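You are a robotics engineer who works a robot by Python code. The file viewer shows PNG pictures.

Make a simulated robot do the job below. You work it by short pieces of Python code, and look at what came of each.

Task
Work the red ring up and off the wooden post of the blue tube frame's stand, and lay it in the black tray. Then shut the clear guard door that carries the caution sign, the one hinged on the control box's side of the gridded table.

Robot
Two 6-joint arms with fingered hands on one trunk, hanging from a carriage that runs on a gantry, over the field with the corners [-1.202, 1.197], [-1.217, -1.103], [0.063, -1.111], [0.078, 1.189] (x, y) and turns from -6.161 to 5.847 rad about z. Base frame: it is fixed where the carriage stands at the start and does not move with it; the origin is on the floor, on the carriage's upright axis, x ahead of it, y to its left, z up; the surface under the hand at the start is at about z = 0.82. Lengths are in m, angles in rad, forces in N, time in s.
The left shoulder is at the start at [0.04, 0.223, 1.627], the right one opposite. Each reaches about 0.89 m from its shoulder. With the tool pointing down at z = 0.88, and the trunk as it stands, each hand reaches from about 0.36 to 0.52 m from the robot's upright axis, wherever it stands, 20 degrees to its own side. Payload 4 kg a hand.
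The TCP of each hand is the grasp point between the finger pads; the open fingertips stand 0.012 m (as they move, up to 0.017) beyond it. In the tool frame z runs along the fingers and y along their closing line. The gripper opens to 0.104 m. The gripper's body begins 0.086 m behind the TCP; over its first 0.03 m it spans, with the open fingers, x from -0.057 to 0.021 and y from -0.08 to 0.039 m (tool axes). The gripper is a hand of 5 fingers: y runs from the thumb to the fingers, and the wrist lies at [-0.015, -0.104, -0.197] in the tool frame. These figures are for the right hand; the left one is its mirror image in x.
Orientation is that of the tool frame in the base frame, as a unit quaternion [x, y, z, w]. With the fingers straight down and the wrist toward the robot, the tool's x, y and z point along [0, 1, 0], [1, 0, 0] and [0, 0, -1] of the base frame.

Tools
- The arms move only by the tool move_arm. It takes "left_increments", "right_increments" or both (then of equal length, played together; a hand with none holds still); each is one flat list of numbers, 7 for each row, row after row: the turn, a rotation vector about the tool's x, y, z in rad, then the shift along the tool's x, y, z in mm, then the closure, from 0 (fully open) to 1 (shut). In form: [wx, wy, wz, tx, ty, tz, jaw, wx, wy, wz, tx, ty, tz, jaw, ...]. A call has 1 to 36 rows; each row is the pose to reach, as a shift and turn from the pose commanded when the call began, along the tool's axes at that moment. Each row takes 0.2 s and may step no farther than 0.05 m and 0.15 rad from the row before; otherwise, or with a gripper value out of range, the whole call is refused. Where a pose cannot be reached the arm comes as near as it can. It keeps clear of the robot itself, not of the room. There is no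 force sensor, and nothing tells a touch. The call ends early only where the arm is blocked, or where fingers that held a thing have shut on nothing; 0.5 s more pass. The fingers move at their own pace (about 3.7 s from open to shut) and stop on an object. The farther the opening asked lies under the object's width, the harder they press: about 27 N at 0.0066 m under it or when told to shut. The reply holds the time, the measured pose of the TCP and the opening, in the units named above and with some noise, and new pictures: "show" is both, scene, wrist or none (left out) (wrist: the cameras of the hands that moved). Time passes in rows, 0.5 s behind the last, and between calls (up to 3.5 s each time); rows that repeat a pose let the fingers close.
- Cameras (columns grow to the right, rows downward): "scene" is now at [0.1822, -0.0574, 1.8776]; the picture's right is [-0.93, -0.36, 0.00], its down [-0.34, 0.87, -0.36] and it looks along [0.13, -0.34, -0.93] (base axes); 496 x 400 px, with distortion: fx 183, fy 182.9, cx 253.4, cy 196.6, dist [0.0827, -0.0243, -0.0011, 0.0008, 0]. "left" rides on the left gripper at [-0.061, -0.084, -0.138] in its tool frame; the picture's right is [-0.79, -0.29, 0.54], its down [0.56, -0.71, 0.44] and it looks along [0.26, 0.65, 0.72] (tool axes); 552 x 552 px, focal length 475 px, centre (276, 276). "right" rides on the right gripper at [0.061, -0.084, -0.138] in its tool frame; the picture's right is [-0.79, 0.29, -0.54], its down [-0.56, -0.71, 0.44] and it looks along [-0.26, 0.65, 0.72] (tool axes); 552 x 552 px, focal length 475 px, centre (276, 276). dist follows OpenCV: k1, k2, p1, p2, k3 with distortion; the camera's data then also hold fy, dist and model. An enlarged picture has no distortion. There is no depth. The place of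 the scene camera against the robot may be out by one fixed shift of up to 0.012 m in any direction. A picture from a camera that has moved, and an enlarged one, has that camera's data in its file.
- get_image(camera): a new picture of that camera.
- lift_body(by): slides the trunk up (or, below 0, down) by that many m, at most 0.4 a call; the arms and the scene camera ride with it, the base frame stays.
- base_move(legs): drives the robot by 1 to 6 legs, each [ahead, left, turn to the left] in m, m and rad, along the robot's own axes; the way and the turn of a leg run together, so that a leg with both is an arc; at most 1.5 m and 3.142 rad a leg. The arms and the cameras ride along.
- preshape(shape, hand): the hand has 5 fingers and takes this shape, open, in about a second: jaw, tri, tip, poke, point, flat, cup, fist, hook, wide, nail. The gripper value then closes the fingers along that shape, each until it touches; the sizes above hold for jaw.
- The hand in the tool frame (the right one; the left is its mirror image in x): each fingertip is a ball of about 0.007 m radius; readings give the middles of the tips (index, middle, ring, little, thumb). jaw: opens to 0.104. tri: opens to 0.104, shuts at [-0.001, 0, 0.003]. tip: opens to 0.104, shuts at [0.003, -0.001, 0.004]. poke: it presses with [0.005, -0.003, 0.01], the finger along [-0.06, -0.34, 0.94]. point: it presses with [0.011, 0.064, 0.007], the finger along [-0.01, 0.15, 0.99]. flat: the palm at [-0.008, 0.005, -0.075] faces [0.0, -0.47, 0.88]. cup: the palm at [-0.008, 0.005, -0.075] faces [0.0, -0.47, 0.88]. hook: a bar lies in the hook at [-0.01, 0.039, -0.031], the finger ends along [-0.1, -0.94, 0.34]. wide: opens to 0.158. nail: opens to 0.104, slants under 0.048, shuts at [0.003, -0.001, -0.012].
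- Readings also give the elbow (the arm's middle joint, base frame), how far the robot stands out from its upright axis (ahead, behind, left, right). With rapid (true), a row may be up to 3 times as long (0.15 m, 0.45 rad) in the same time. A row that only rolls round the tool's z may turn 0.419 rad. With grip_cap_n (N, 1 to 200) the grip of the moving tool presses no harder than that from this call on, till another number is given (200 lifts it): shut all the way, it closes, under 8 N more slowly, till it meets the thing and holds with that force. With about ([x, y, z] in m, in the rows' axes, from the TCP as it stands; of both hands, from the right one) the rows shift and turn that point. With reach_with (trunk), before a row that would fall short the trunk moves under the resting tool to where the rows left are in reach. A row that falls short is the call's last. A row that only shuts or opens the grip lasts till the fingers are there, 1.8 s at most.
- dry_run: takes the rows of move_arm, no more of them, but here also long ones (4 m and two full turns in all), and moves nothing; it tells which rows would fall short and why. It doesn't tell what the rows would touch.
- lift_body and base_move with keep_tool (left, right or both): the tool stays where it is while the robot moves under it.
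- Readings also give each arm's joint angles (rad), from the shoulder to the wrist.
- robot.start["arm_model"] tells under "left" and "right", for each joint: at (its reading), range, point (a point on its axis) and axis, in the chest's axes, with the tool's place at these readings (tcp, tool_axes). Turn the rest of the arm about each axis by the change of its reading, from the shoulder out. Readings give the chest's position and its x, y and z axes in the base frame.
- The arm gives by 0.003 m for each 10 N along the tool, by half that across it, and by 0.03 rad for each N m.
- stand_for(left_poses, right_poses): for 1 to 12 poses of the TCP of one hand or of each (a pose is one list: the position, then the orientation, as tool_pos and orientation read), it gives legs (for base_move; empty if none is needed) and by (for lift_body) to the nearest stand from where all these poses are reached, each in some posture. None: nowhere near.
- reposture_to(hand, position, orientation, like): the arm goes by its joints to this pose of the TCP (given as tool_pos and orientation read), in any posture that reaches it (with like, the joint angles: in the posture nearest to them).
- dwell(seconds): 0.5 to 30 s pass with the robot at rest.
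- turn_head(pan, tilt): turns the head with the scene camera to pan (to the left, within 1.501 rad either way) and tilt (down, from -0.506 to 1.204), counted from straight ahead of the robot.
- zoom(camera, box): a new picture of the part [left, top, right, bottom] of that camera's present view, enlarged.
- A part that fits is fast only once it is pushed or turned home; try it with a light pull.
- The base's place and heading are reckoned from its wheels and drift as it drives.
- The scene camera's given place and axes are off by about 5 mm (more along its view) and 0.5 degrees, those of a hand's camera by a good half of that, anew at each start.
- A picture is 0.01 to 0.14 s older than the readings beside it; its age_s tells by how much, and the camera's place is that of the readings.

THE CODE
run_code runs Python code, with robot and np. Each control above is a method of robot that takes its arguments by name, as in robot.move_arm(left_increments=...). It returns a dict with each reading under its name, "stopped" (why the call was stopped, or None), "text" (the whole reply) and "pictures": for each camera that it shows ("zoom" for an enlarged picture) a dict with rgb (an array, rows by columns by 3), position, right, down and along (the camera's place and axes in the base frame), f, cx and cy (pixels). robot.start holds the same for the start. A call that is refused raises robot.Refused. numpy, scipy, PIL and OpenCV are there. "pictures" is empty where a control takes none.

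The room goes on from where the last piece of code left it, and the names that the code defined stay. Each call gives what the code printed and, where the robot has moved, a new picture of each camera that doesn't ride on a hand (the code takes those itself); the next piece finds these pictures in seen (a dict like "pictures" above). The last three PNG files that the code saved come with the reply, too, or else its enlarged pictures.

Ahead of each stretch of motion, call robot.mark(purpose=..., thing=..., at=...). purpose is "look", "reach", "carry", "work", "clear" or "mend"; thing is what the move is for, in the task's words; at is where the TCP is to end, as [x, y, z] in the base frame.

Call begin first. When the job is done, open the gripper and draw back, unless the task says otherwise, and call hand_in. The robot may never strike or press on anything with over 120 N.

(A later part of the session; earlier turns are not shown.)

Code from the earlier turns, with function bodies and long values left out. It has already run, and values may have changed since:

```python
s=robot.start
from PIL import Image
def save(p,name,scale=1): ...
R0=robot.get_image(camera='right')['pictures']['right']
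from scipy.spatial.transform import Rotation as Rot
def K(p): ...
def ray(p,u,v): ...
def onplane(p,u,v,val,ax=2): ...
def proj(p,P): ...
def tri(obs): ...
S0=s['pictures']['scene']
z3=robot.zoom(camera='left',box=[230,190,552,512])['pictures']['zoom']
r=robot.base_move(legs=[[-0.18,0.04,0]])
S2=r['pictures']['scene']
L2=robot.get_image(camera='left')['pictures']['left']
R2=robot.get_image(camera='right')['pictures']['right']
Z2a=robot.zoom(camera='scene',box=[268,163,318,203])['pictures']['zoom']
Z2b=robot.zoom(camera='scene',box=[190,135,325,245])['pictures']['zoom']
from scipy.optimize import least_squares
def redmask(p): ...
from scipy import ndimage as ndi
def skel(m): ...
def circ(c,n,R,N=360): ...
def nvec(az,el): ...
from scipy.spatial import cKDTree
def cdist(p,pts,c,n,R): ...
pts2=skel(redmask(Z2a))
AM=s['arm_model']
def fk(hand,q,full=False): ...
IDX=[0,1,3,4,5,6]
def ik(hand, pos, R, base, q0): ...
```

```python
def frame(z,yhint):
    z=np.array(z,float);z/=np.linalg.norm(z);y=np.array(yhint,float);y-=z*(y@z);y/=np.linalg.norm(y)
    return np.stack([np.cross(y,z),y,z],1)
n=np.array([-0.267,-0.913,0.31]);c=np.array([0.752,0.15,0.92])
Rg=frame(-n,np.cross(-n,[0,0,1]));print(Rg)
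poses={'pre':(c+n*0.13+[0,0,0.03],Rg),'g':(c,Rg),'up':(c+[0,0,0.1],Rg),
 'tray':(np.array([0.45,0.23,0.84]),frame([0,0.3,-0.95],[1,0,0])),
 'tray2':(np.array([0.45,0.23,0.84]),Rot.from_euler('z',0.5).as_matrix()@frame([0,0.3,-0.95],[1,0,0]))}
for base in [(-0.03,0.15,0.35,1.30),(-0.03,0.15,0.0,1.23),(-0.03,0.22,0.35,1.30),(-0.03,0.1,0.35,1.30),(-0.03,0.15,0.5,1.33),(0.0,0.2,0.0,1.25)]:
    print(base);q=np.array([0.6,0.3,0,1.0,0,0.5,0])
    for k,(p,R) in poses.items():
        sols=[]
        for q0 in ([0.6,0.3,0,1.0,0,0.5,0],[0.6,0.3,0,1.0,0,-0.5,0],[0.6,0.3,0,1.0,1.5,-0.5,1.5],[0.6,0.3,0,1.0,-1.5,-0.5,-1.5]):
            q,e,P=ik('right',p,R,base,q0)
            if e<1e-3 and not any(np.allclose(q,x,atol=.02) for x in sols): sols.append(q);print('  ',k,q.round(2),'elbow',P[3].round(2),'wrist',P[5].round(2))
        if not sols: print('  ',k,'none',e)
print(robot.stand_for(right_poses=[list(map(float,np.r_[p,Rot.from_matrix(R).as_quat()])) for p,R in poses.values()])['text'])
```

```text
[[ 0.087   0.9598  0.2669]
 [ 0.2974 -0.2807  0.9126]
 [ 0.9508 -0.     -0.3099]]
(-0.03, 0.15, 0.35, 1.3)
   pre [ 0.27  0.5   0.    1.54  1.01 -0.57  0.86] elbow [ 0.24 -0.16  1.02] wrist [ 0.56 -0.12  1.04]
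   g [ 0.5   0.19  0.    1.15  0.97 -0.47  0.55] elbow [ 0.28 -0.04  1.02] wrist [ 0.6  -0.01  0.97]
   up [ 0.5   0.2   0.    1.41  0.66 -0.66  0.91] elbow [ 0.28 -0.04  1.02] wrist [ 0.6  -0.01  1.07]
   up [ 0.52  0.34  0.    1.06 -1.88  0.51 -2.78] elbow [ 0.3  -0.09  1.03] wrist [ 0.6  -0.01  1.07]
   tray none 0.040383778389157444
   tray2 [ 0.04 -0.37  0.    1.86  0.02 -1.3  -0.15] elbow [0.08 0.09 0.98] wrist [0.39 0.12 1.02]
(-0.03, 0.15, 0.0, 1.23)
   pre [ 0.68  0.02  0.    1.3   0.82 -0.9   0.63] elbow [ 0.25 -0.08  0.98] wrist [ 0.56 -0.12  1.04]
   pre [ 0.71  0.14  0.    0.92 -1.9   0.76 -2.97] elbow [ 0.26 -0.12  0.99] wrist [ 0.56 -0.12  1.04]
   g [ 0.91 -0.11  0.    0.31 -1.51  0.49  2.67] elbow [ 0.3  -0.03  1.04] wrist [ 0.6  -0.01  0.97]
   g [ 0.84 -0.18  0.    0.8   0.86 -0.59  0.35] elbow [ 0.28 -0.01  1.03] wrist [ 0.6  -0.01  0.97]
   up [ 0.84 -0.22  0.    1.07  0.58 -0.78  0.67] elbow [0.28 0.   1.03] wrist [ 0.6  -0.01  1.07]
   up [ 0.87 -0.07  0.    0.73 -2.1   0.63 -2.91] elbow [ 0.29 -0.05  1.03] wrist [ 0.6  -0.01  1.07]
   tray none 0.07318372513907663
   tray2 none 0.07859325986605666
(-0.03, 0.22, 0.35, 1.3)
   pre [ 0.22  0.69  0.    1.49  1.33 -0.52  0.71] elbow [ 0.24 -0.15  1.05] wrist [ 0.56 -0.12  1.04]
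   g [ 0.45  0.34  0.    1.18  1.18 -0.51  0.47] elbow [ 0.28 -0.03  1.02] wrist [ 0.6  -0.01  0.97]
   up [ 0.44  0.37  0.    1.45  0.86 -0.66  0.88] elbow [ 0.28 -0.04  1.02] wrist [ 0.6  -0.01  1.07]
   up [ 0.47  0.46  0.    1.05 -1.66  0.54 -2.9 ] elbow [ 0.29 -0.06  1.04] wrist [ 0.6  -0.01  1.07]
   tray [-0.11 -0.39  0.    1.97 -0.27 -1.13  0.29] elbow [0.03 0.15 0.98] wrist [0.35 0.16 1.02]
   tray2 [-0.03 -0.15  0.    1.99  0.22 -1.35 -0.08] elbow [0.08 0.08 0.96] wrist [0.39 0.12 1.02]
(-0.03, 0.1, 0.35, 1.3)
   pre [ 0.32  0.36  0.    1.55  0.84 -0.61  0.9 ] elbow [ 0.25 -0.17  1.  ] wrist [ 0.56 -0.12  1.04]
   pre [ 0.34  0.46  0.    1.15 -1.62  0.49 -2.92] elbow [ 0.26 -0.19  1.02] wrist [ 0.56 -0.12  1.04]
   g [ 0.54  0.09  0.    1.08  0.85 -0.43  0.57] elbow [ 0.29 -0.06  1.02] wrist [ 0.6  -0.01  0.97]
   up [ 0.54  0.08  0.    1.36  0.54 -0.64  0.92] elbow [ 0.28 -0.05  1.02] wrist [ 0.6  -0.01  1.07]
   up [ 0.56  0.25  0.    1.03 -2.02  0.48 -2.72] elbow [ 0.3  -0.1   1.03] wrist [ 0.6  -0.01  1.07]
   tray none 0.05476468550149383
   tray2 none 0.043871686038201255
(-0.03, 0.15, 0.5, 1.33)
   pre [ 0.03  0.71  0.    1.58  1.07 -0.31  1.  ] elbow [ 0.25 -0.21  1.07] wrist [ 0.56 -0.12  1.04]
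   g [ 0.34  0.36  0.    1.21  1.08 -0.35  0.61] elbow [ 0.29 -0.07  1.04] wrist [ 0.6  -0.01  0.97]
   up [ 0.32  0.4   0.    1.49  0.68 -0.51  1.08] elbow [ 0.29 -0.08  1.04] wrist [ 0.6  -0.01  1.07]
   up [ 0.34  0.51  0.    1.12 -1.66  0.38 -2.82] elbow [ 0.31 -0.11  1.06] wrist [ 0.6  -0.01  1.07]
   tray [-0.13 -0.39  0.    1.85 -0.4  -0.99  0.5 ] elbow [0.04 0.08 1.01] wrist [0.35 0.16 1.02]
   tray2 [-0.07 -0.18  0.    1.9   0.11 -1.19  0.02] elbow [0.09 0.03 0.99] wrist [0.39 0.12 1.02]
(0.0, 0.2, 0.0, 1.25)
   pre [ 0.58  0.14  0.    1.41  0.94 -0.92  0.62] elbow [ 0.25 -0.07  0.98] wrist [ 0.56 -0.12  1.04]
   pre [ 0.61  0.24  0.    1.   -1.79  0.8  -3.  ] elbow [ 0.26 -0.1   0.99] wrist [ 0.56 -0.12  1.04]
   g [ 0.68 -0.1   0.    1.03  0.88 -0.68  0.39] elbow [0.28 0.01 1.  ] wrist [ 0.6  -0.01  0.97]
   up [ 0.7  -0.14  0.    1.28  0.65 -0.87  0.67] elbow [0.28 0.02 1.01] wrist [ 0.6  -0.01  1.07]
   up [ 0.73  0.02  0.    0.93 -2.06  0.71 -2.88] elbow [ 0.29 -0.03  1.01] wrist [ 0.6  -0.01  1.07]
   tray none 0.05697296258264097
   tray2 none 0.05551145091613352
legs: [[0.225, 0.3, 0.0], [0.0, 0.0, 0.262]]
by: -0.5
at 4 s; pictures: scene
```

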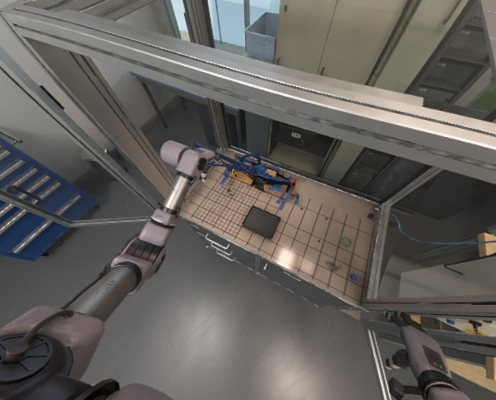

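```python
from scipy.interpolate import CubicSpline, PchipInterpolator
from scipy.spatial.transform import Slerp, RotationSpline
st=dict(r)
def upd(r):
    global st
    st={**st,**{k:v for k,v in r.items() if k!='pictures'}};return r
def pose(h): return np.array(st[h+'_tool_pos']),Rot.from_quat(st[h+'_orientation']).as_matrix()
def basep():
    c=st['chest position'];a=st['chest axes'][0];return (c[0],c[1],np.arctan2(a[1],a[0]),c[2])
def path(h,wps,N=None,v=0.035,w=0.11,start=None):
    W=[start or pose(h)]+list(wps)
    P=np.array([p for p,_ in W]);Rs=Rot.from_matrix([R for _,R in W])
    d=np.maximum(np.linalg.norm(np.diff(P,axis=0),axis=1)/v,(Rs[1:]*Rs[:-1].inv()).magnitude()/w)+1e-6
    T=np.r_[0,np.cumsum(d)]
    if N is None: N=int(np.ceil(T[-1]))+2
    k=np.arange(N)+.5;sp=np.minimum(1,np.minimum(k+.3,N-k+.3)/2.5);u=np.minimum(np.cumsum(sp)/sp.sum()*T[-1],T[-1])
    pp=PchipInterpolator(T,P)(u)
    rv=(Rs[0].inv()*Rs).as_rotvec();rr=(Rs[0]*Rot.from_rotvec(PchipInterpolator(T,rv)(u))).as_matrix()
    return list(zip(pp,rr))
def rows(h,pl,jaw):
    p0,R0_=pose(h);out=[]
    J=np.broadcast_to(jaw,(len(pl),))
    for (p,R),j in zip(pl,J): out+=list(Rot.from_matrix(R0_.T@R).as_rotvec())+list(R0_.T@(p-p0)*1000)+[j]
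    return [float(x) for x in out]
def chk(h,pl,base=None,q=None,every=1):
    q=np.array(st[h+'_joint angles']) if q is None else q
    for i,(p,R) in enumerate(pl):
        q,e,P=ik(h,p,R,base or basep(),q)
        if i%every==0 or i==len(pl)-1 or e>1e-3: print(i,p.round(3),q.round(2),'err %.4f'%e,'el',P[3].round(2),'wr',P[5].round(2))
    return q
def show(r):
    upd(r)
    for k in ('stopped','t','left_tool_pos','left_orientation','right_tool_pos','right_orientation','right_width','right_fingertips','right_joint angles','left_joint angles','right_elbow','robot x, y, heading','chest position','stands out'): print(k,r.get(k))
print('table front left',onplane(S2,395/2.2,470/2.2,0.817),'front right',onplane(S2,797/2.2,676/2.2,0.817),onplane(R2,290/1.6,675/1.6,0.817))
pL,RL=pose('left')
plL=path('left',[(np.array([-0.18+0.345,0.04+0.235,1.245]),RL)])
chk('left',plL)
print(robot.dry_run(left_increments=rows('left',plL,0))['text'])
B=(-0.04,0.24,0.3,1.317)
for k,(p,R) in poses.items(): print(k,ik('right',p,R,B,[0.4,0.3,0,1.4,0.5,-0.7,0.5])[:2])
```

```text
table front left [0.2816 0.7092 0.817 ] front right [ 0.2745 -0.4023  0.817 ] [ 0.2679 -0.3744  0.817 ]
0 [0.402 0.462 1.235] [ 0.37  0.41  0.    1.58  0.41 -1.3   0.  ] err 0.0000 el [0.   0.4  1.34] wr [0.3  0.48 1.43]
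1 [0.383 0.446 1.236] [ 0.3   0.4   0.    1.69  0.39 -1.33  0.05] err 0.0000 el [-0.02  0.4   1.33] wr [0.28 0.46 1.43]
2 [0.356 0.425 1.237] [ 0.22  0.39  0.    1.82  0.36 -1.37  0.09] err 0.0000 el [-0.04  0.39  1.32] wr [0.25 0.44 1.43]
3 [0.329 0.404 1.238] [ 0.14  0.36  0.    1.94  0.32 -1.41  0.13] err 0.0000 el [-0.07  0.38  1.31] wr [0.22 0.42 1.44]
4 [0.301 0.382 1.239] [ 0.07  0.31  0.    2.05  0.26 -1.45  0.14] err 0.0000 el [-0.09  0.37  1.3 ] wr [0.2  0.4  1.44]
5 [0.274 0.361 1.241] [-0.    0.25  0.    2.15  0.2  -1.49  0.13] err 0.0000 el [-0.11  0.35  1.29] wr [0.17 0.38 1.44]
6 [0.247 0.34  1.242] [-0.06  0.16  0.    2.24  0.12 -1.53  0.1 ] err 0.0000 el [-0.13  0.32  1.29] wr [0.14 0.35 1.44]
7 [0.22  0.318 1.243] [-0.12  0.04  0.    2.32  0.03 -1.55  0.03] err 0.0000 el [-0.15  0.28  1.28] wr [0.12 0.33 1.44]
8 [0.193 0.297 1.244] [-0.18 -0.11  0.    2.39 -0.07 -1.56 -0.08] err 0.0000 el [-0.17  0.23  1.29] wr [0.09 0.31 1.44]
9 [0.174 0.282 1.245] [-0.22 -0.23  0.    2.44 -0.15 -1.55 -0.18] err 0.0000 el [-0.19  0.18  1.29] wr [0.07 0.3  1.44]
10 [0.165 0.275 1.245] [-0.25 -0.29  0.    2.45 -0.18 -1.54 -0.22] err 0.0000 el [-0.19  0.16  1.3 ] wr [0.06 0.29 1.44]
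left hand would fall short: row 10, 11 (row 10: the arm would meet the robot's body; short by 0.009 m and 0.0 rad; another posture of the arm reaches the last pose; with reach_with the robot looks for a place from which the rows are in reach)
left fingertips at the last pose, as now bent (base frame): [[0.224, 0.263, 1.242], [0.225, 0.284, 1.241], [0.225, 0.305, 1.245], [0.221, 0.329, 1.263], [0.107, 0.273, 1.243]]
pre (array([ 0.3487,  0.6217,  0.    ,  1.3239,  1.4464, -0.6039,  0.4917]), np.float64(4.0256730534880444e-11))
g (array([ 0.5686,  0.3212,  0.    ,  0.9578,  1.3781, -0.5441,  0.1994]), np.float64(4.5174398463882354e-11))
up (array([ 0.5192,  0.3376,  0.    ,  1.3084,  0.9793, -0.6564,  0.7049]), np.float64(5.847057877348479e-10))
tray (array([-0.0874, -0.3399,  0.    ,  1.9011, -0.2092, -1.1025,  0.274 ]), np.float64(1.0353839036991494e-10))
tray2 (array([-0.0006, -0.1235,  0.    ,  1.9025,  0.2706, -1.3153, -0.1239]), np.float64(8.532042238237246e-12))
at 4 s; pictures: scene
```

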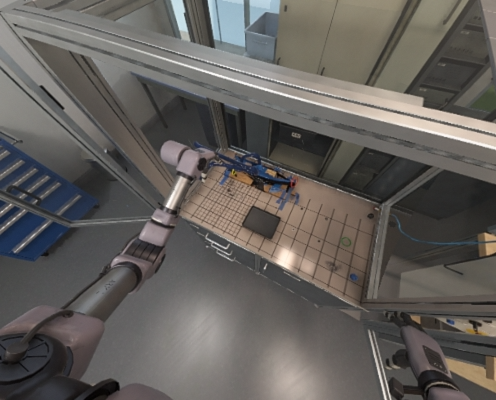

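```python
plL=path('left',[(np.array([-0.18+0.35,0.04+0.285,1.24]),RL)])
print(robot.dry_run(left_increments=rows('left',plL,0))['text'])
Rz=lambda a:Rot.from_euler('z',a).as_matrix()
poses['tray2']=(np.array([0.455,0.225,0.84]),Rz(0.6)@frame([0,0.3,-0.95],[1,0,0]))
poses['tray']=(np.array([0.455,0.225,0.84]),Rz(0.85)@frame([0,0.3,-0.95],[1,0,0]))
for B in [(-0.03,0.20,0.28,1.30),(-0.03,0.21,0.3,1.30)]:
  for k,(p,R) in poses.items(): print(k,ik('right',p,R,B,[0.4,0.3,0,1.4,0.5,-0.7,0.5])[:2])
  print('left',np.array([B[0],B[1],0])+Rz(B[2])@[0.35,0.285,0],np.array([B[0],B[1],0])+Rz(B[2])@[0.425,0.345,0])
```

```text
every row is in reach
left fingertips at the last pose, as now bent (base frame): [[0.229, 0.313, 1.237], [0.23, 0.334, 1.236], [0.23, 0.355, 1.24], [0.225, 0.379, 1.258], [0.112, 0.323, 1.238]]
pre (array([ 0.3428,  0.5183,  0.    ,  1.452 ,  1.1923, -0.6271,  0.6833]), np.float64(4.5228727554611955e-09))
g (array([ 0.5416,  0.2159,  0.    ,  1.0823,  1.1211, -0.5341,  0.3988]), np.float64(2.464147882710007e-11))
up (array([ 0.5329,  0.2212,  0.    ,  1.3698,  0.7999, -0.6969,  0.7961]), np.float64(2.7024128345674167e-09))
tray (array([ 0.138 , -0.1605,  0.    ,  1.818 ,  0.4027, -1.5257, -0.4079]), np.float64(1.653847576263494e-14))
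tray2 (array([ 0.0659, -0.2391,  0.    ,  1.8765,  0.2226, -1.4077, -0.243 ]), np.float64(1.3977542802011671e-08))
left [0.2276 0.5706 0.    ] [0.2831 0.649  0.    ]
pre (array([ 0.3097,  0.5764,  0.    ,  1.461 ,  1.2467, -0.5983,  0.6843]), np.float64(4.234743908532514e-09))
g (array([ 0.5132,  0.2592,  0.    ,  1.1126,  1.1469, -0.5317,  0.4156]), np.float64(3.203289755428563e-11))
up (array([ 0.5057,  0.2727,  0.    ,  1.3959,  0.8291, -0.6883,  0.8169]), np.float64(8.855655589072616e-15))
tray (array([ 0.1152, -0.1042,  0.    ,  1.8513,  0.4488, -1.5206, -0.3771]), np.float64(7.968286705153039e-15))
tray2 (array([ 0.0446, -0.1835,  0.    ,  1.9094,  0.2642, -1.4077, -0.2101]), np.float64(1.8696513753327722e-10))
left [0.2201 0.5857 0.    ] [0.2741 0.6652 0.    ]
at 4 s; pictures: scene
```

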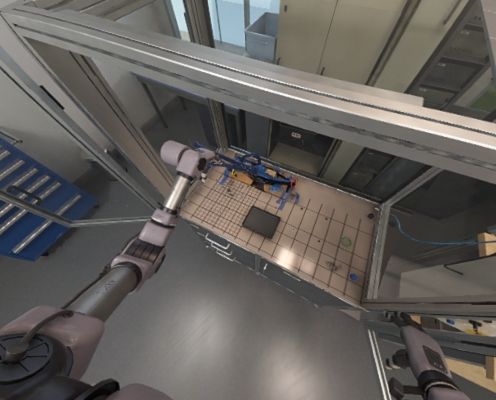

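```python
robot.mark(purpose='reach',thing='red ring',at=[0.752,0.15,0.92])
r=upd(robot.move_arm(left_increments=rows('left',plL,0)));print(r['stopped'],r['left_tool_pos'])
r=upd(robot.lift_body(by=-0.325));print(r['stopped'],r['chest position'])
S3=robot.get_image(camera='scene')['pictures']['scene'];save(S3,'s3.png',2)
def zoomat(cam,p,P,hw,hh=None):
    u,v=proj(p,P)[0];hh=hh or hw;H,W=p['rgb'].shape[:2]
    u=np.clip(u,hw,W-hw);v=np.clip(v,hh,H-hh)
    return robot.zoom(camera=cam,box=[int(u-hw),int(v-hh),int(u+hw),int(v+hh)])['pictures']['zoom']
Z3=zoomat('scene',S3,[0.756,0.131,0.92],25,20);save(Z3,'z3.png',2)
def leg(to,fr=None):
    b=fr or basep();th=to[2]-b[2]
    d=Rz(-b[2]-th/2)@np.array([to[0]-b[0],to[1]-b[1],0])/np.sinc(th/2/np.pi)
    return [float(d[0]),float(d[1]),float(th)]
print(leg((-0.03,0.20,0.28)))
```

```text
None [0.1711, 0.3236, 1.2416]
None [-0.1804, 0.0411, 1.3017]
[0.17193226406934936, 0.13643041702158007, 0.27580002469573867]
at 12 s; pictures: scene, s3.png, z3.png
```

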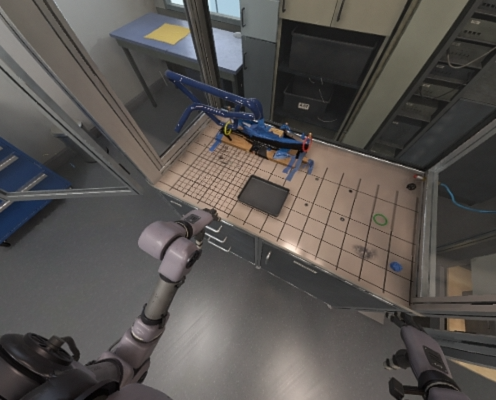

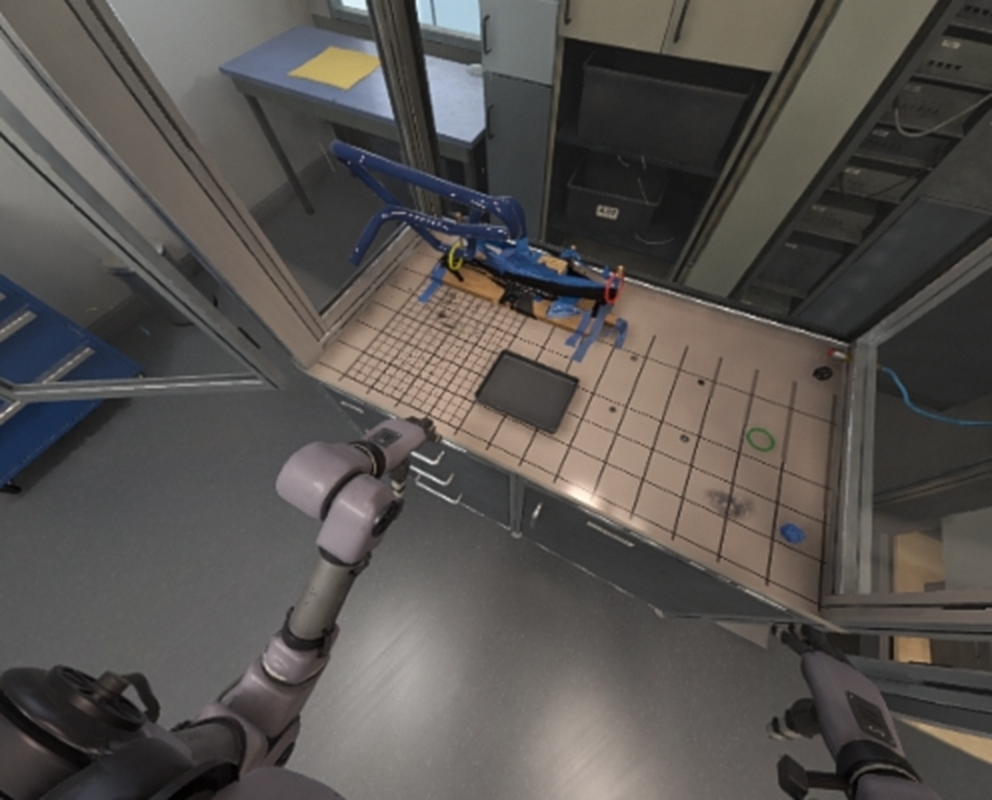

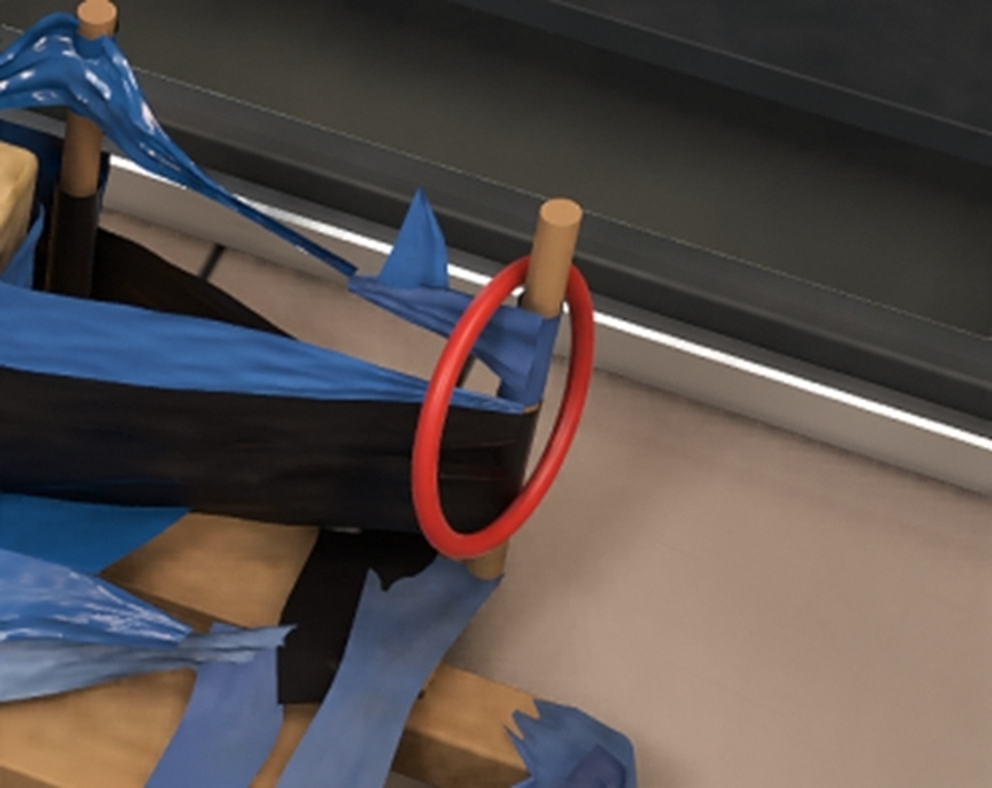

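```python
pts3=skel(redmask(Z3))
def fitring(views,x0):
    f=lambda x:np.concatenate([cdist(p,pt,x[:3],nvec(x[3],x[4]),x[5]) for p,pt in views])
    o=least_squares(f,x0,loss='soft_l1',x_scale=[.01,.01,.01,.3,.3,.01]);print('ring',o.x,nvec(*o.x[3:5]),np.std(o.fun));return o.x
xr=fitring([(Z2a,pts2),(Z3,pts3)],[0.756,0.131,0.92,-1.855,0.315,0.0338])
print('post top',tri([(Z2a,559/2,259/2),(Z3,561/2,212/2)]))
print('post2',tri([(Z2a,218/2,76/2),(Z3,98/2,10/2)]))
print('lineend',tri([(Z2a,830/2,710/2),(S3,654/2,336/2)]))
r=robot.base_move(legs=[leg((-0.03,0.20,0.28))]);show(r)
S4=r['pictures']['scene'];save(S4,'s4.png',2)
Z4=zoomat('scene',S4,xr[:3],35,28);save(Z4,'z4.png',2)
R4=robot.get_image(camera='right')['pictures']['right'];save(R4,'r4.png',1.6)
```

```text
ring [ 0.7615  0.1334  0.912  -1.859   0.3074  0.0345] [-0.2709 -0.9138  0.3025] 1.8222201732195908
post top (array([0.7696, 0.1354, 0.9648]), [0.0012, 0.0012])
post2 (array([0.794 , 0.2599, 0.9601]), [0.001, 0.001])
lineend (array([ 0.7515, -0.0012,  0.8109]), [0.0009, 0.0009])
stopped None
t 13.8
left_tool_pos [0.2327, 0.5654, 0.9156]
left_orientation [0.602, 0.798, 0.0, 0.0]
right_tool_pos [0.3621, -0.0224, 0.9105]
right_orientation [0.602, 0.799, 0.0, 0.0]
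right_width 0.104
right_fingertips [[0.0109, 0.0578, 0.0022], [-0.0101, 0.0588, 0.0043], [-0.0311, 0.0591, 0.0], [-0.0548, 0.0552, -0.0177], [0.0001, -0.0591, 0.0019]]
right_joint angles [-0.55, 0.504, 0.0, 2.505, 0.187, -1.271, 0.419]
left_joint angles [-0.291, 0.094, 0.0, 2.45, 0.056, -1.511, 0.073]
right_elbow [-0.0095, -0.2004, 1.0303]
robot x, y, heading [-0.0296, 0.1955, 0.272]
chest position [-0.0304, 0.1989, 1.3019]
stands out [0.428, 0.165, 0.345, 0.462]
at 14 s; pictures: scene, s4.png, z4.png, r4.png
```

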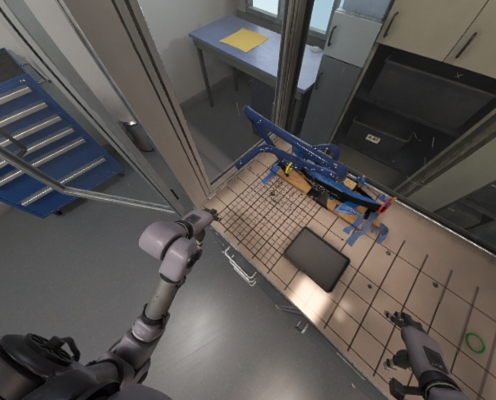

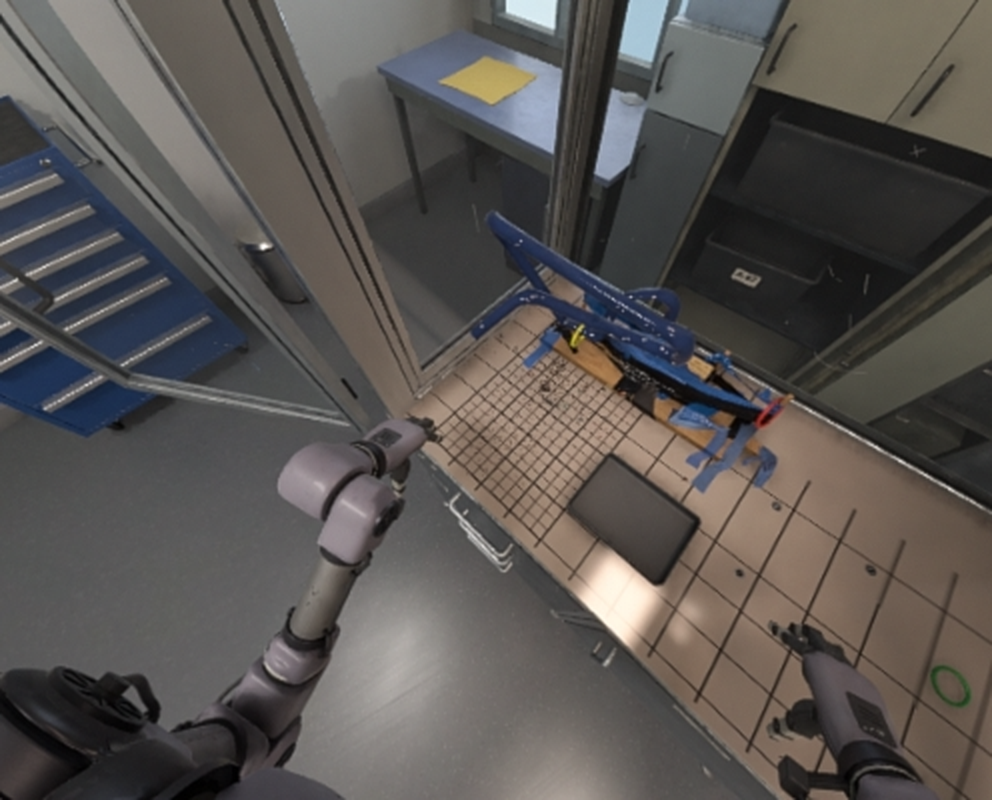

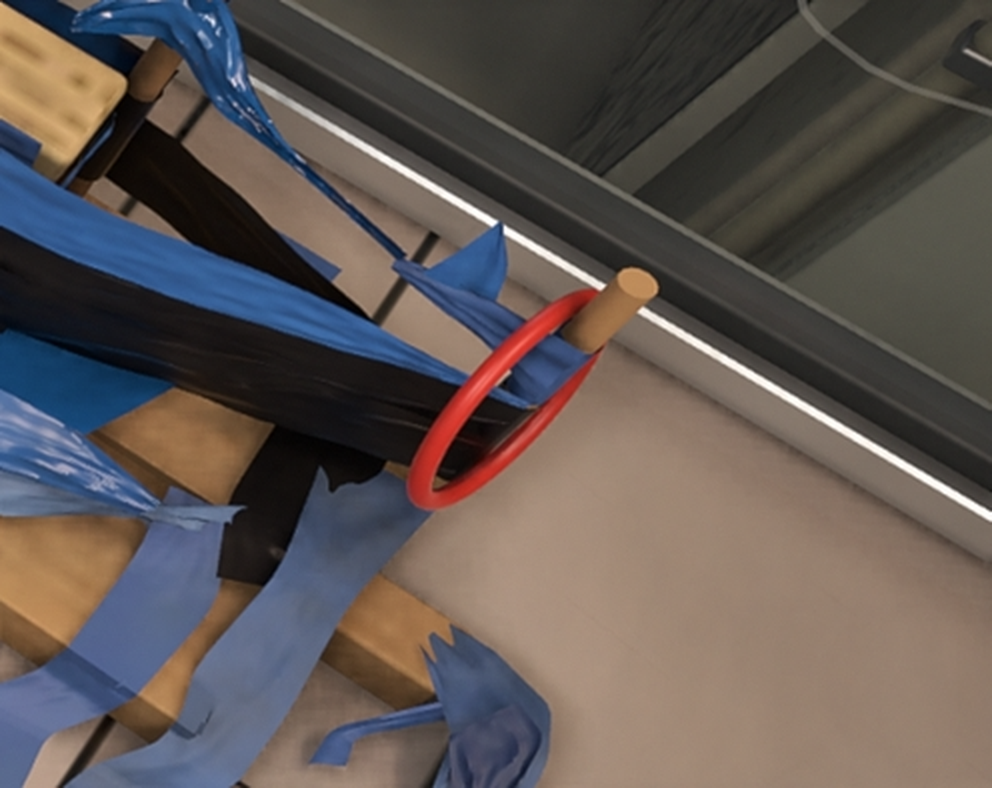

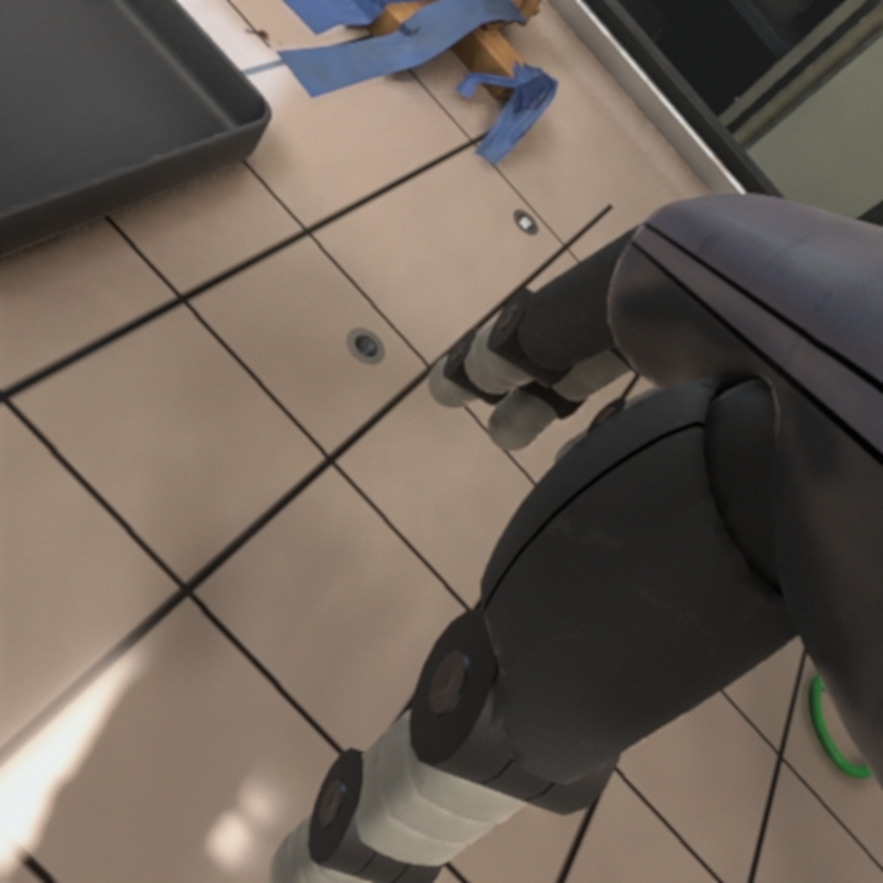

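```python
print('lineend',onplane(R4,610/1.6,207/1.6,0.817),onplane(S4,809/2,482/2,0.817))
c=np.array([0.753,0.153,0.918]);n=nvec(*xr[3:5]);Rg=frame(-n,np.cross(-n,[0,0,1]))
robot.mark(purpose='reach',thing='red ring',at=c.tolist())
r=robot.preshape(shape='tri',hand='right');show(r)
pl=path('right',[(c+n*0.10+[0,0,0.01],Rg)])
chk('right',pl,every=2)
d=robot.dry_run(right_increments=rows('right',pl,0));print(d['text'])
if d['text'].startswith('every'):
    r=robot.move_arm(right_increments=rows('right',pl,0),show='both');show(r)
    R5=robot.get_image(camera='right')['pictures']['right'];S5=r['pictures']['scene'];save(R5,'r5.png',1.6)
    Z5=zoomat('scene',S5,c+n*0.07,50,40);save(Z5,'z5.png',2)
```

```text
lineend [0.7483 0.0141 0.817 ] [ 0.7459 -0.0047  0.817 ]
stopped None
t 14.7
left_tool_pos [0.2327, 0.5656, 0.9154]
left_orientation [0.602, 0.798, 0.0, 0.0]
right_tool_pos [0.3622, -0.0222, 0.9105]
right_orientation [0.602, 0.799, 0.0, 0.0]
right_width 0.1041
right_fingertips [[0.0109, 0.0578, 0.0022], [-0.0101, 0.0588, 0.0043], [-0.0258, -0.0075, -0.0508], [-0.0421, -0.0109, -0.054], [0.0001, -0.0591, 0.0019]]
right_joint angles [-0.55, 0.504, 0.0, 2.505, 0.185, -1.271, 0.419]
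left_joint angles [-0.291, 0.094, 0.0, 2.45, 0.056, -1.511, 0.073]
right_elbow [-0.0095, -0.2004, 1.0303]
robot x, y, heading [-0.0293, 0.1959, 0.272]
chest position [-0.0303, 0.1991, 1.3019]
stands out [0.428, 0.166, 0.345, 0.462]
0 [ 0.371 -0.02   0.912] [-0.53  0.55  0.    2.49  0.22 -1.24  0.47] err 0.0000 el [-0.   -0.21  1.03] wr [ 0.27 -0.07  1.11]
2 [ 0.419 -0.009  0.918] [-0.45  0.68  0.    2.38  0.38 -1.11  0.66] err 0.0000 el [ 0.04 -0.24  1.05] wr [ 0.32 -0.08  1.1 ]
4 [0.475 0.004 0.925] [-0.31  0.7   0.    2.24  0.54 -0.99  0.73] err 0.0000 el [ 0.08 -0.23  1.04] wr [ 0.37 -0.1   1.09]
6 [0.53  0.017 0.933] [-0.16  0.65  0.    2.08  0.68 -0.9   0.74] err 0.0000 el [ 0.11 -0.21  1.03] wr [ 0.41 -0.11  1.08]
8 [0.586 0.029 0.94 ] [-0.    0.58  0.    1.9   0.81 -0.82  0.72] err 0.0000 el [ 0.15 -0.18  1.01] wr [ 0.46 -0.11  1.06]
10 [0.641 0.042 0.947] [ 0.15  0.51  0.    1.7   0.94 -0.74  0.69] err 0.0000 el [ 0.19 -0.15  1.01] wr [ 0.5  -0.11  1.04]
12 [0.697 0.055 0.954] [ 0.3   0.44  0.    1.47  1.09 -0.65  0.62] err 0.0000 el [ 0.23 -0.11  1.01] wr [ 0.55 -0.1   1.02]
14 [0.726 0.062 0.958] [ 0.39  0.41  0.    1.34  1.19 -0.6   0.56] err 0.0000 el [ 0.25 -0.1   1.02] wr [ 0.57 -0.09  1.  ]
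every row is in reach
right fingertips at the last pose, as now bent (base frame): [[0.783, 0.05, 0.968], [0.782, 0.044, 0.947], [0.703, 0.008, 0.949], [0.696, 0.0, 0.935], [0.669, 0.079, 0.957]]
stopped None
t 18.3
left_tool_pos [0.2326, 0.5656, 0.9154]
left_orientation [0.602, 0.798, 0.0, 0.0]
right_tool_pos [0.7253, 0.0603, 0.9566]
right_orientation [0.649, 0.482, 0.472, -0.352]
right_width 0.1041
right_fingertips [[0.0109, 0.0578, 0.0022], [-0.0101, 0.0588, 0.0043], [-0.0265, -0.0067, -0.0553], [-0.0426, -0.0097, -0.0623], [0.0004, -0.0597, 0.0024]]
right_joint angles [0.387, 0.414, 0.0, 1.342, 1.178, -0.597, 0.576]
left_joint angles [-0.291, 0.094, 0.0, 2.45, 0.056, -1.511, 0.072]
right_elbow [0.2479, -0.0985, 1.0224]
robot x, y, heading [-0.0293, 0.1959, 0.272]
chest position [-0.0303, 0.199, 1.3019]
stands out [0.752, 0.098, 0.345, 0.503]
at 18 s; pictures: scene, r5.png, z5.png
```

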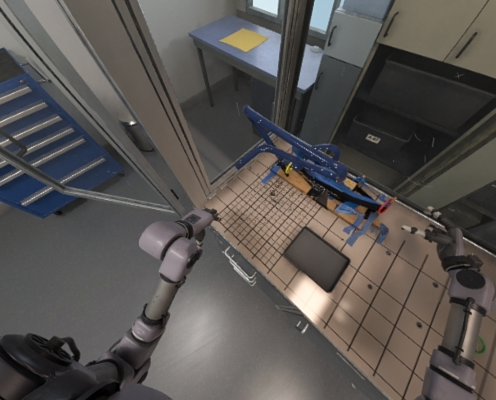

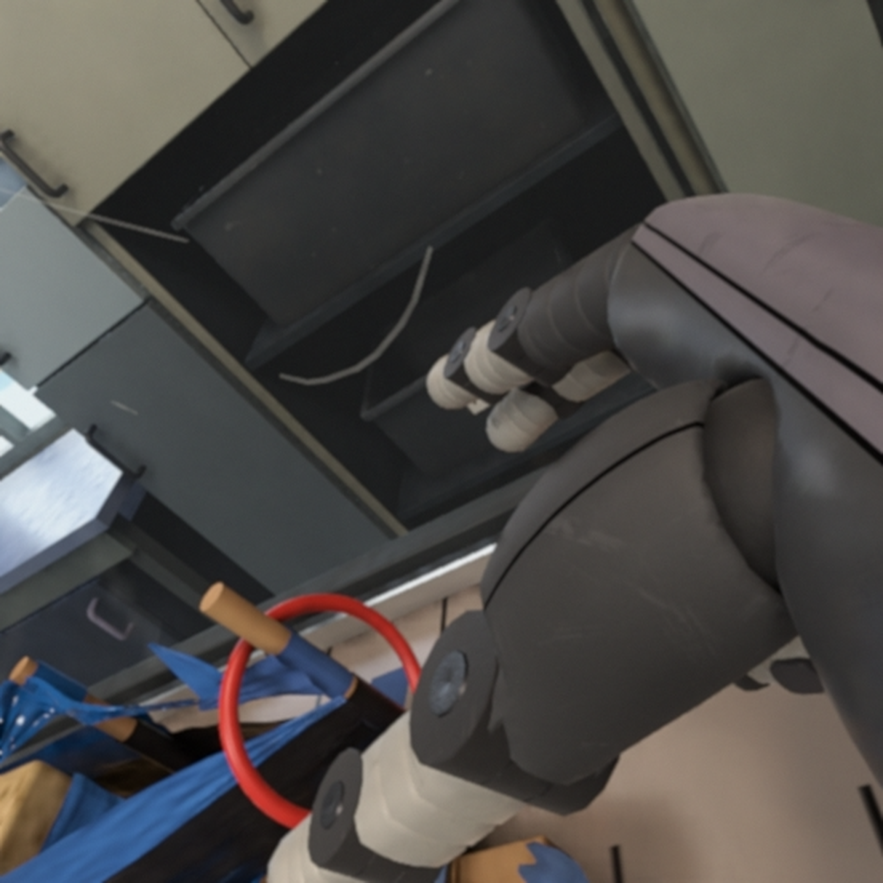

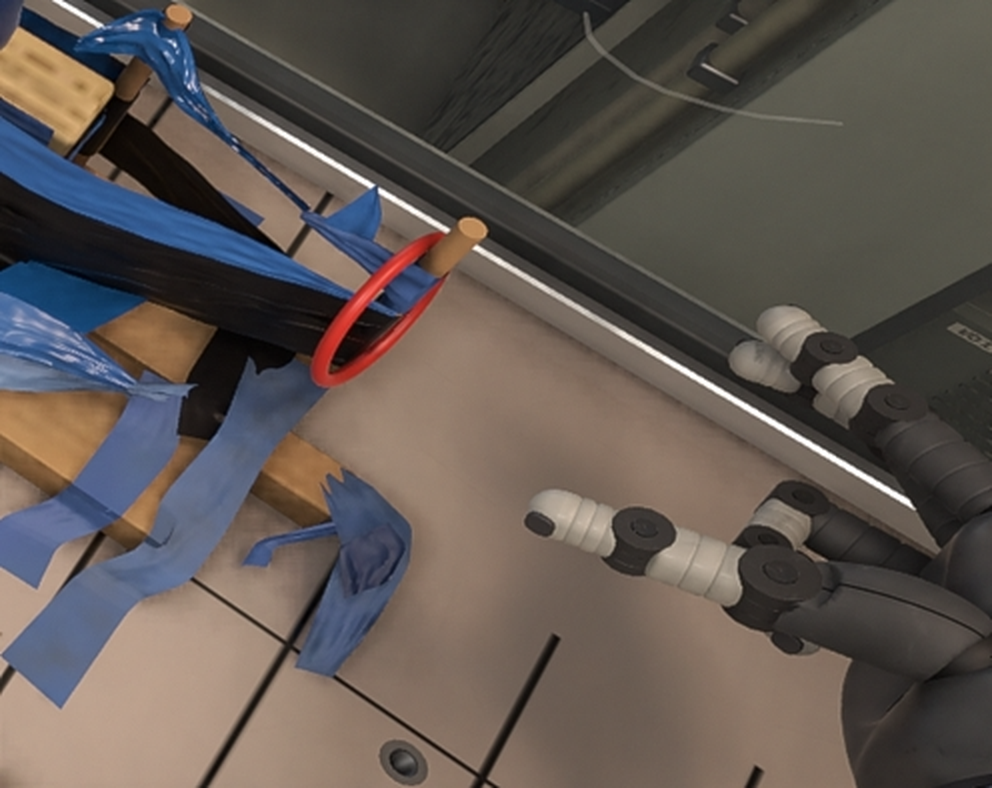

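```python
def tips(h='right'):
    p,R=pose(h);return p+np.array(st[h+'_fingertips'])@R.T
T=tips()
print(proj(Z5,T)*2);print(proj(R5,T)*1.6)
def off(p,P,u,v):
    r_=ray(p,u,v);d=P-np.array(p['position']);return d-r_*(d@r_)
oS=np.array([off(Z5,T[0],780/2,328/2),off(Z5,T[1],751/2,360/2),off(Z5,T[4],549/2,513/2)]);print(oS)
oR=np.array([off(R5,T[0],451/1.6,383/1.6),off(R5,T[1],510/1.6,428/1.6)]);print(oR)
def sh(p,o): return {**p,'position':np.array(p['position'])+o}
pts4=skel(redmask(Z4));m5=redmask(R5);m5[:360]=0;m5[:,:130]=0;m5[:,270:]=0;m5[530:]=0;pts5=skel(m5)
print(len(pts4),len(pts5))
x0=np.r_[c,xr[3:]]
for o in (np.zeros(3),oR.mean(0)):
    x5=fitring([(sh(Z4,oS.mean(0)),pts4),(sh(R5,o),pts5)],x0)
    pt=tri([(sh(Z4,oS.mean(0)),637/2,284/2),(sh(R5,o),212/1.6,597/1.6)]);print('post',pt)
from PIL import ImageDraw
def overlay(p,Ps,name,sc=2,col=(0,255,0)):
    im=Image.fromarray(np.asarray(p['rgb']).astype(np.uint8));im=im.resize((int(im.width*sc),int(im.height*sc)),Image.LANCZOS);d=ImageDraw.Draw(im)
    for u,v in (proj(p,Ps)+.5)*sc: d.ellipse([u-2,v-2,u+2,v+2],fill=col)
    im.save(name)
C=np.vstack([circ(x5[:3],nvec(*x5[3:5]),x5[5],36),T])
overlay(sh(R5,oR.mean(0)),C,'o1.png',1.6);overlay(sh(Z5,oS.mean(0)),C,'o2.png',2)
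```

```text
[[726.6404 347.0388]
 [696.0266 379.6577]
 [742.8162 608.2757]
 [738.1453 652.6403]
 [500.2907 527.0411]]
[[462.4365 409.7474]
 [517.3142 453.0093]
 [712.7431 627.0815]
 [809.212  677.7028]
 [328.2932 896.1928]]
[[-0.0084  0.0068 -0.0117]
 [-0.0092  0.0072 -0.0123]
 [-0.0083  0.0071 -0.0096]]
[[-0.0038  0.0009 -0.0069]
 [-0.0042  0.0014 -0.0059]]
560 569
ring [ 0.7548  0.1406  0.9074 -1.8766  0.2959  0.0351] [-0.288  -0.9122  0.2916] 1.6644348966880669
post (array([0.7596, 0.1431, 0.9607]), [0.0031, 0.0031])
ring [ 0.7505  0.141   0.9031 -1.8558  0.3148  0.0344] [-0.2674 -0.9125  0.3096] 1.1276582627684881
post (array([0.7581, 0.1435, 0.957 ]), [0.0006, 0.0006])
at 18 s; pictures: o1.png, o2.png
```

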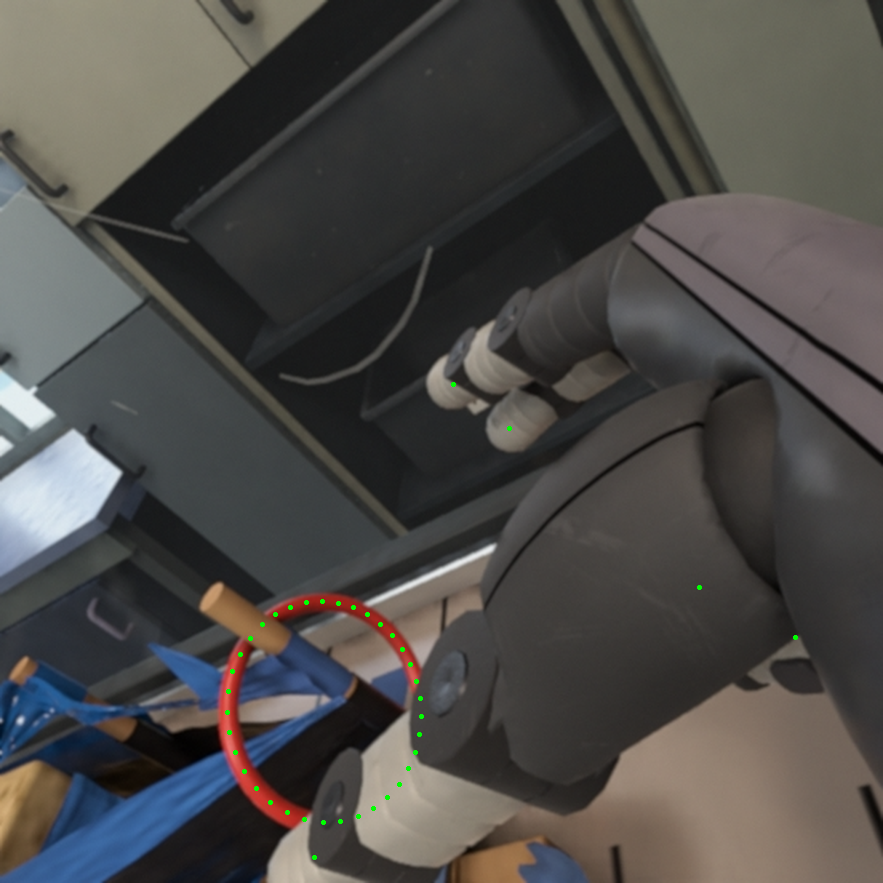

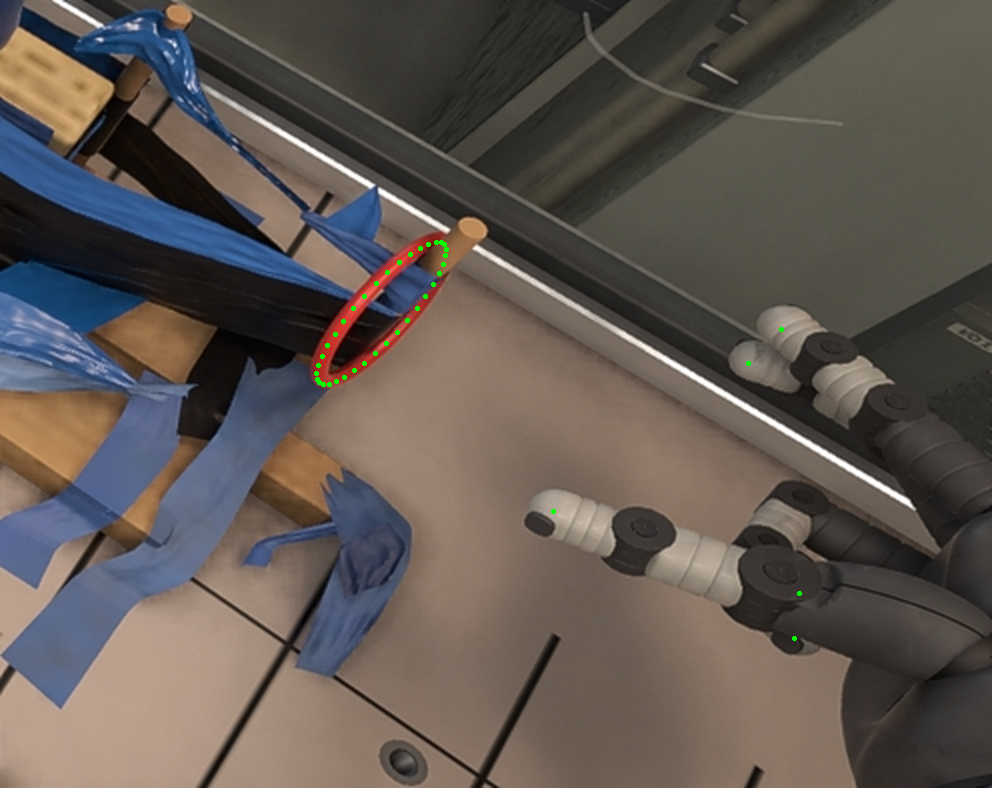

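```python
oSm=oS.mean(0);oRt=pose('right')[1].T@oR.mean(0)
def cR(p): return sh(p,pose('right')[1]@oRt)
c=x5[:3].copy();n=nvec(*x5[3:5]);Rg=frame(-n,np.cross(-n,[0,0,1]))
pg=c-0.002*n
robot.mark(purpose='reach',thing='red ring',at=pg.tolist())
pl=path('right',[(pg+n*0.035,Rg),(pg,Rg)],v=0.02)
r=robot.move_arm(right_increments=rows('right',pl,np.linspace(0,0.08,len(pl))),show='both');show(r)
R6=robot.get_image(camera='right')['pictures']['right'];S6=r['pictures']['scene']
Z6=zoomat('scene',S6,c+n*0.02,35,28)
C=np.vstack([circ(c,n,x5[5],24),tips()])
overlay(cR(R6),C,'o1.png',1.6);overlay(sh(Z6,oSm),C,'o2.png',2)
```

```text
stopped None
t 20.3
left_tool_pos [0.2328, 0.5656, 0.9154]
left_orientation [0.602, 0.798, 0.0, 0.0]
right_tool_pos [0.7528, 0.1441, 0.9034]
right_orientation [0.646, 0.486, 0.471, -0.354]
right_width 0.0937
right_fingertips [[0.0108, 0.0536, 0.0039], [-0.0094, 0.0556, 0.0044], [-0.0265, -0.0067, -0.0553], [-0.0426, -0.0097, -0.0623], [0.0, -0.0562, 0.0027]]
right_joint angles [0.557, 0.227, 0.0, 1.005, 1.241, -0.52, 0.276]
left_joint angles [-0.291, 0.094, 0.0, 2.45, 0.056, -1.51, 0.072]
right_elbow [0.2838, -0.0231, 1.0335]
robot x, y, heading [-0.0293, 0.1959, 0.272]
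chest position [-0.0302, 0.199, 1.3019]
stands out [0.796, 0.098, 0.345, 0.43]
at 20 s; pictures: scene, o1.png, o2.png
```

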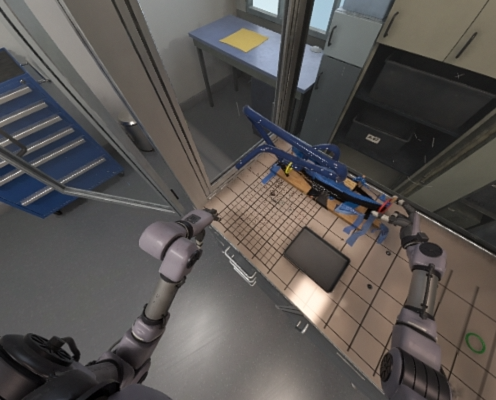

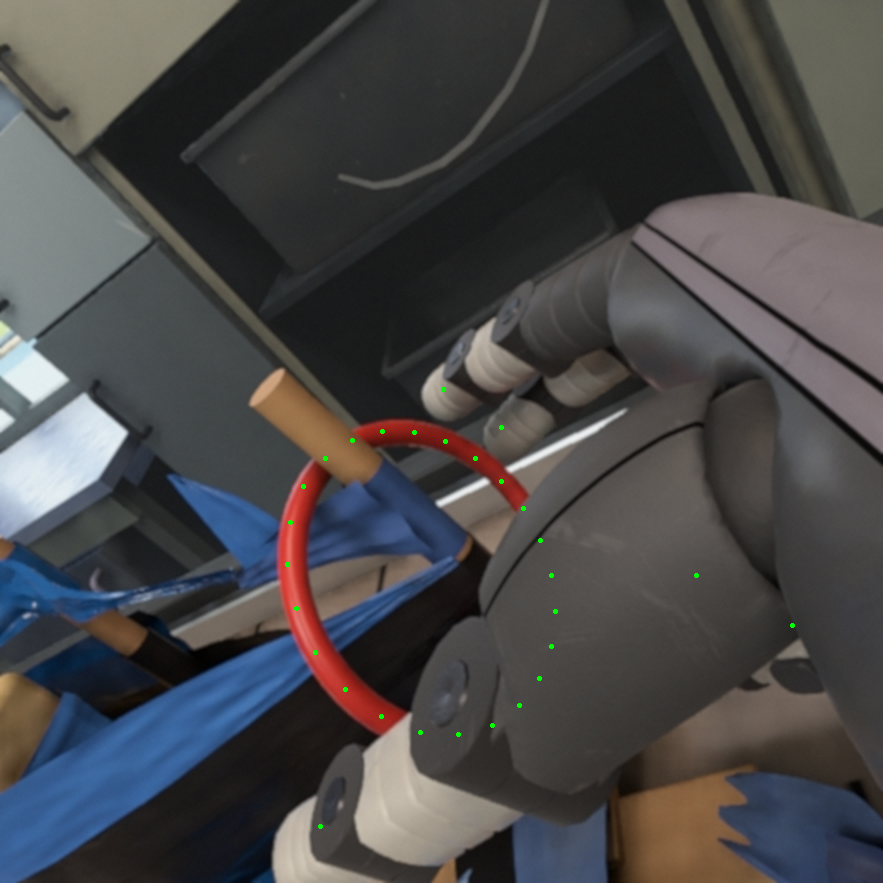

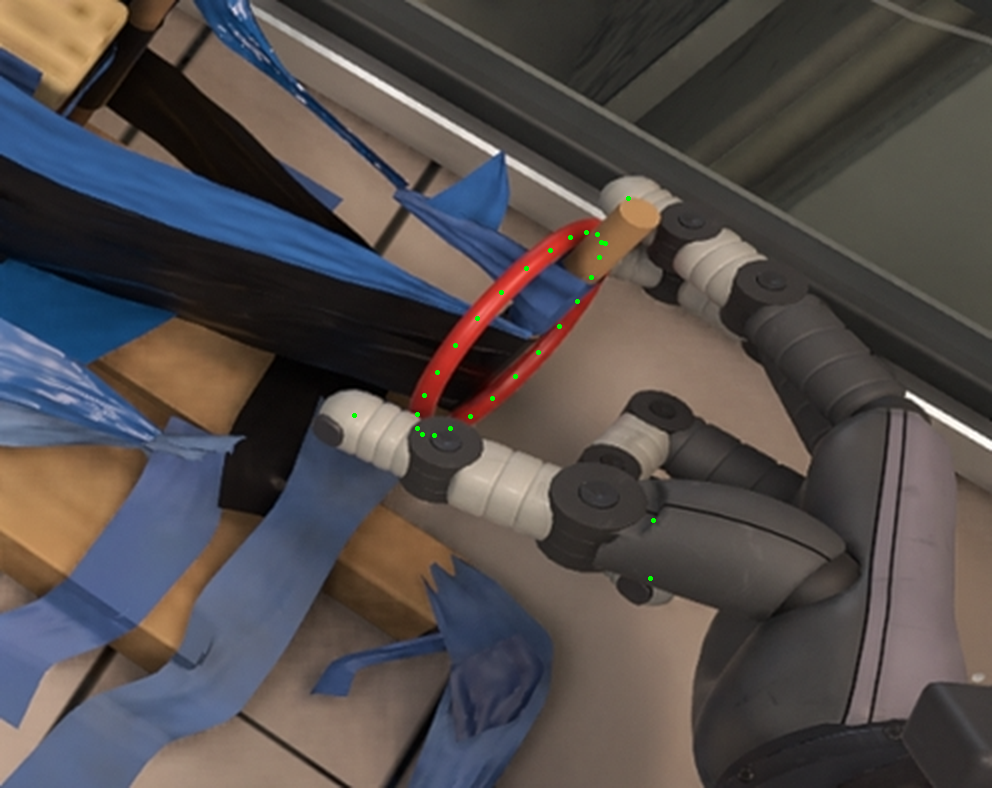

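```python
r=robot.move_arm(right_increments=[0,0,0,0,0,0,0.5]*2,grip_cap_n=7,show='both');show(r)
def look(name='o',hw=35,extra=None):
    global Rn,Sn,Zn
    Rn=cR(robot.get_image(camera='right')['pictures']['right']);Sn=robot.get_image(camera='scene')['pictures']['scene']
    Zn=sh(zoomat('scene',sh(Sn,oSm),pose('right')[0],hw,hw*0.8),oSm)
    C=tips() if extra is None else np.vstack([tips(),extra])
    overlay(Rn,C,name+'1.png',1.6);overlay(Zn,C,name+'2.png',2)
look(extra=circ(c,n,x5[5],24))
```

```text
stopped None
t 22.7
left_tool_pos [0.2329, 0.5657, 0.9155]
left_orientation [0.602, 0.798, 0.0, 0.0]
right_tool_pos [0.7508, 0.1434, 0.904]
right_orientation [0.646, 0.486, 0.471, -0.354]
right_width 0.0601
right_fingertips [[0.0088, 0.0404, 0.0025], [-0.0096, 0.0359, 0.003], [-0.0271, -0.0047, -0.0653], [-0.0435, -0.008, -0.0706], [0.0004, -0.037, 0.0031]]
right_joint angles [0.553, 0.227, 0.0, 1.012, 1.234, -0.522, 0.283]
left_joint angles [-0.291, 0.094, 0.0, 2.45, 0.056, -1.51, 0.072]
right_elbow [0.2859, -0.0235, 1.0323]
robot x, y, heading [-0.0293, 0.1959, 0.272]
chest position [-0.0302, 0.1991, 1.3019]
stands out [0.782, 0.098, 0.345, 0.431]
at 23 s; pictures: scene, o1.png, o2.png
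```

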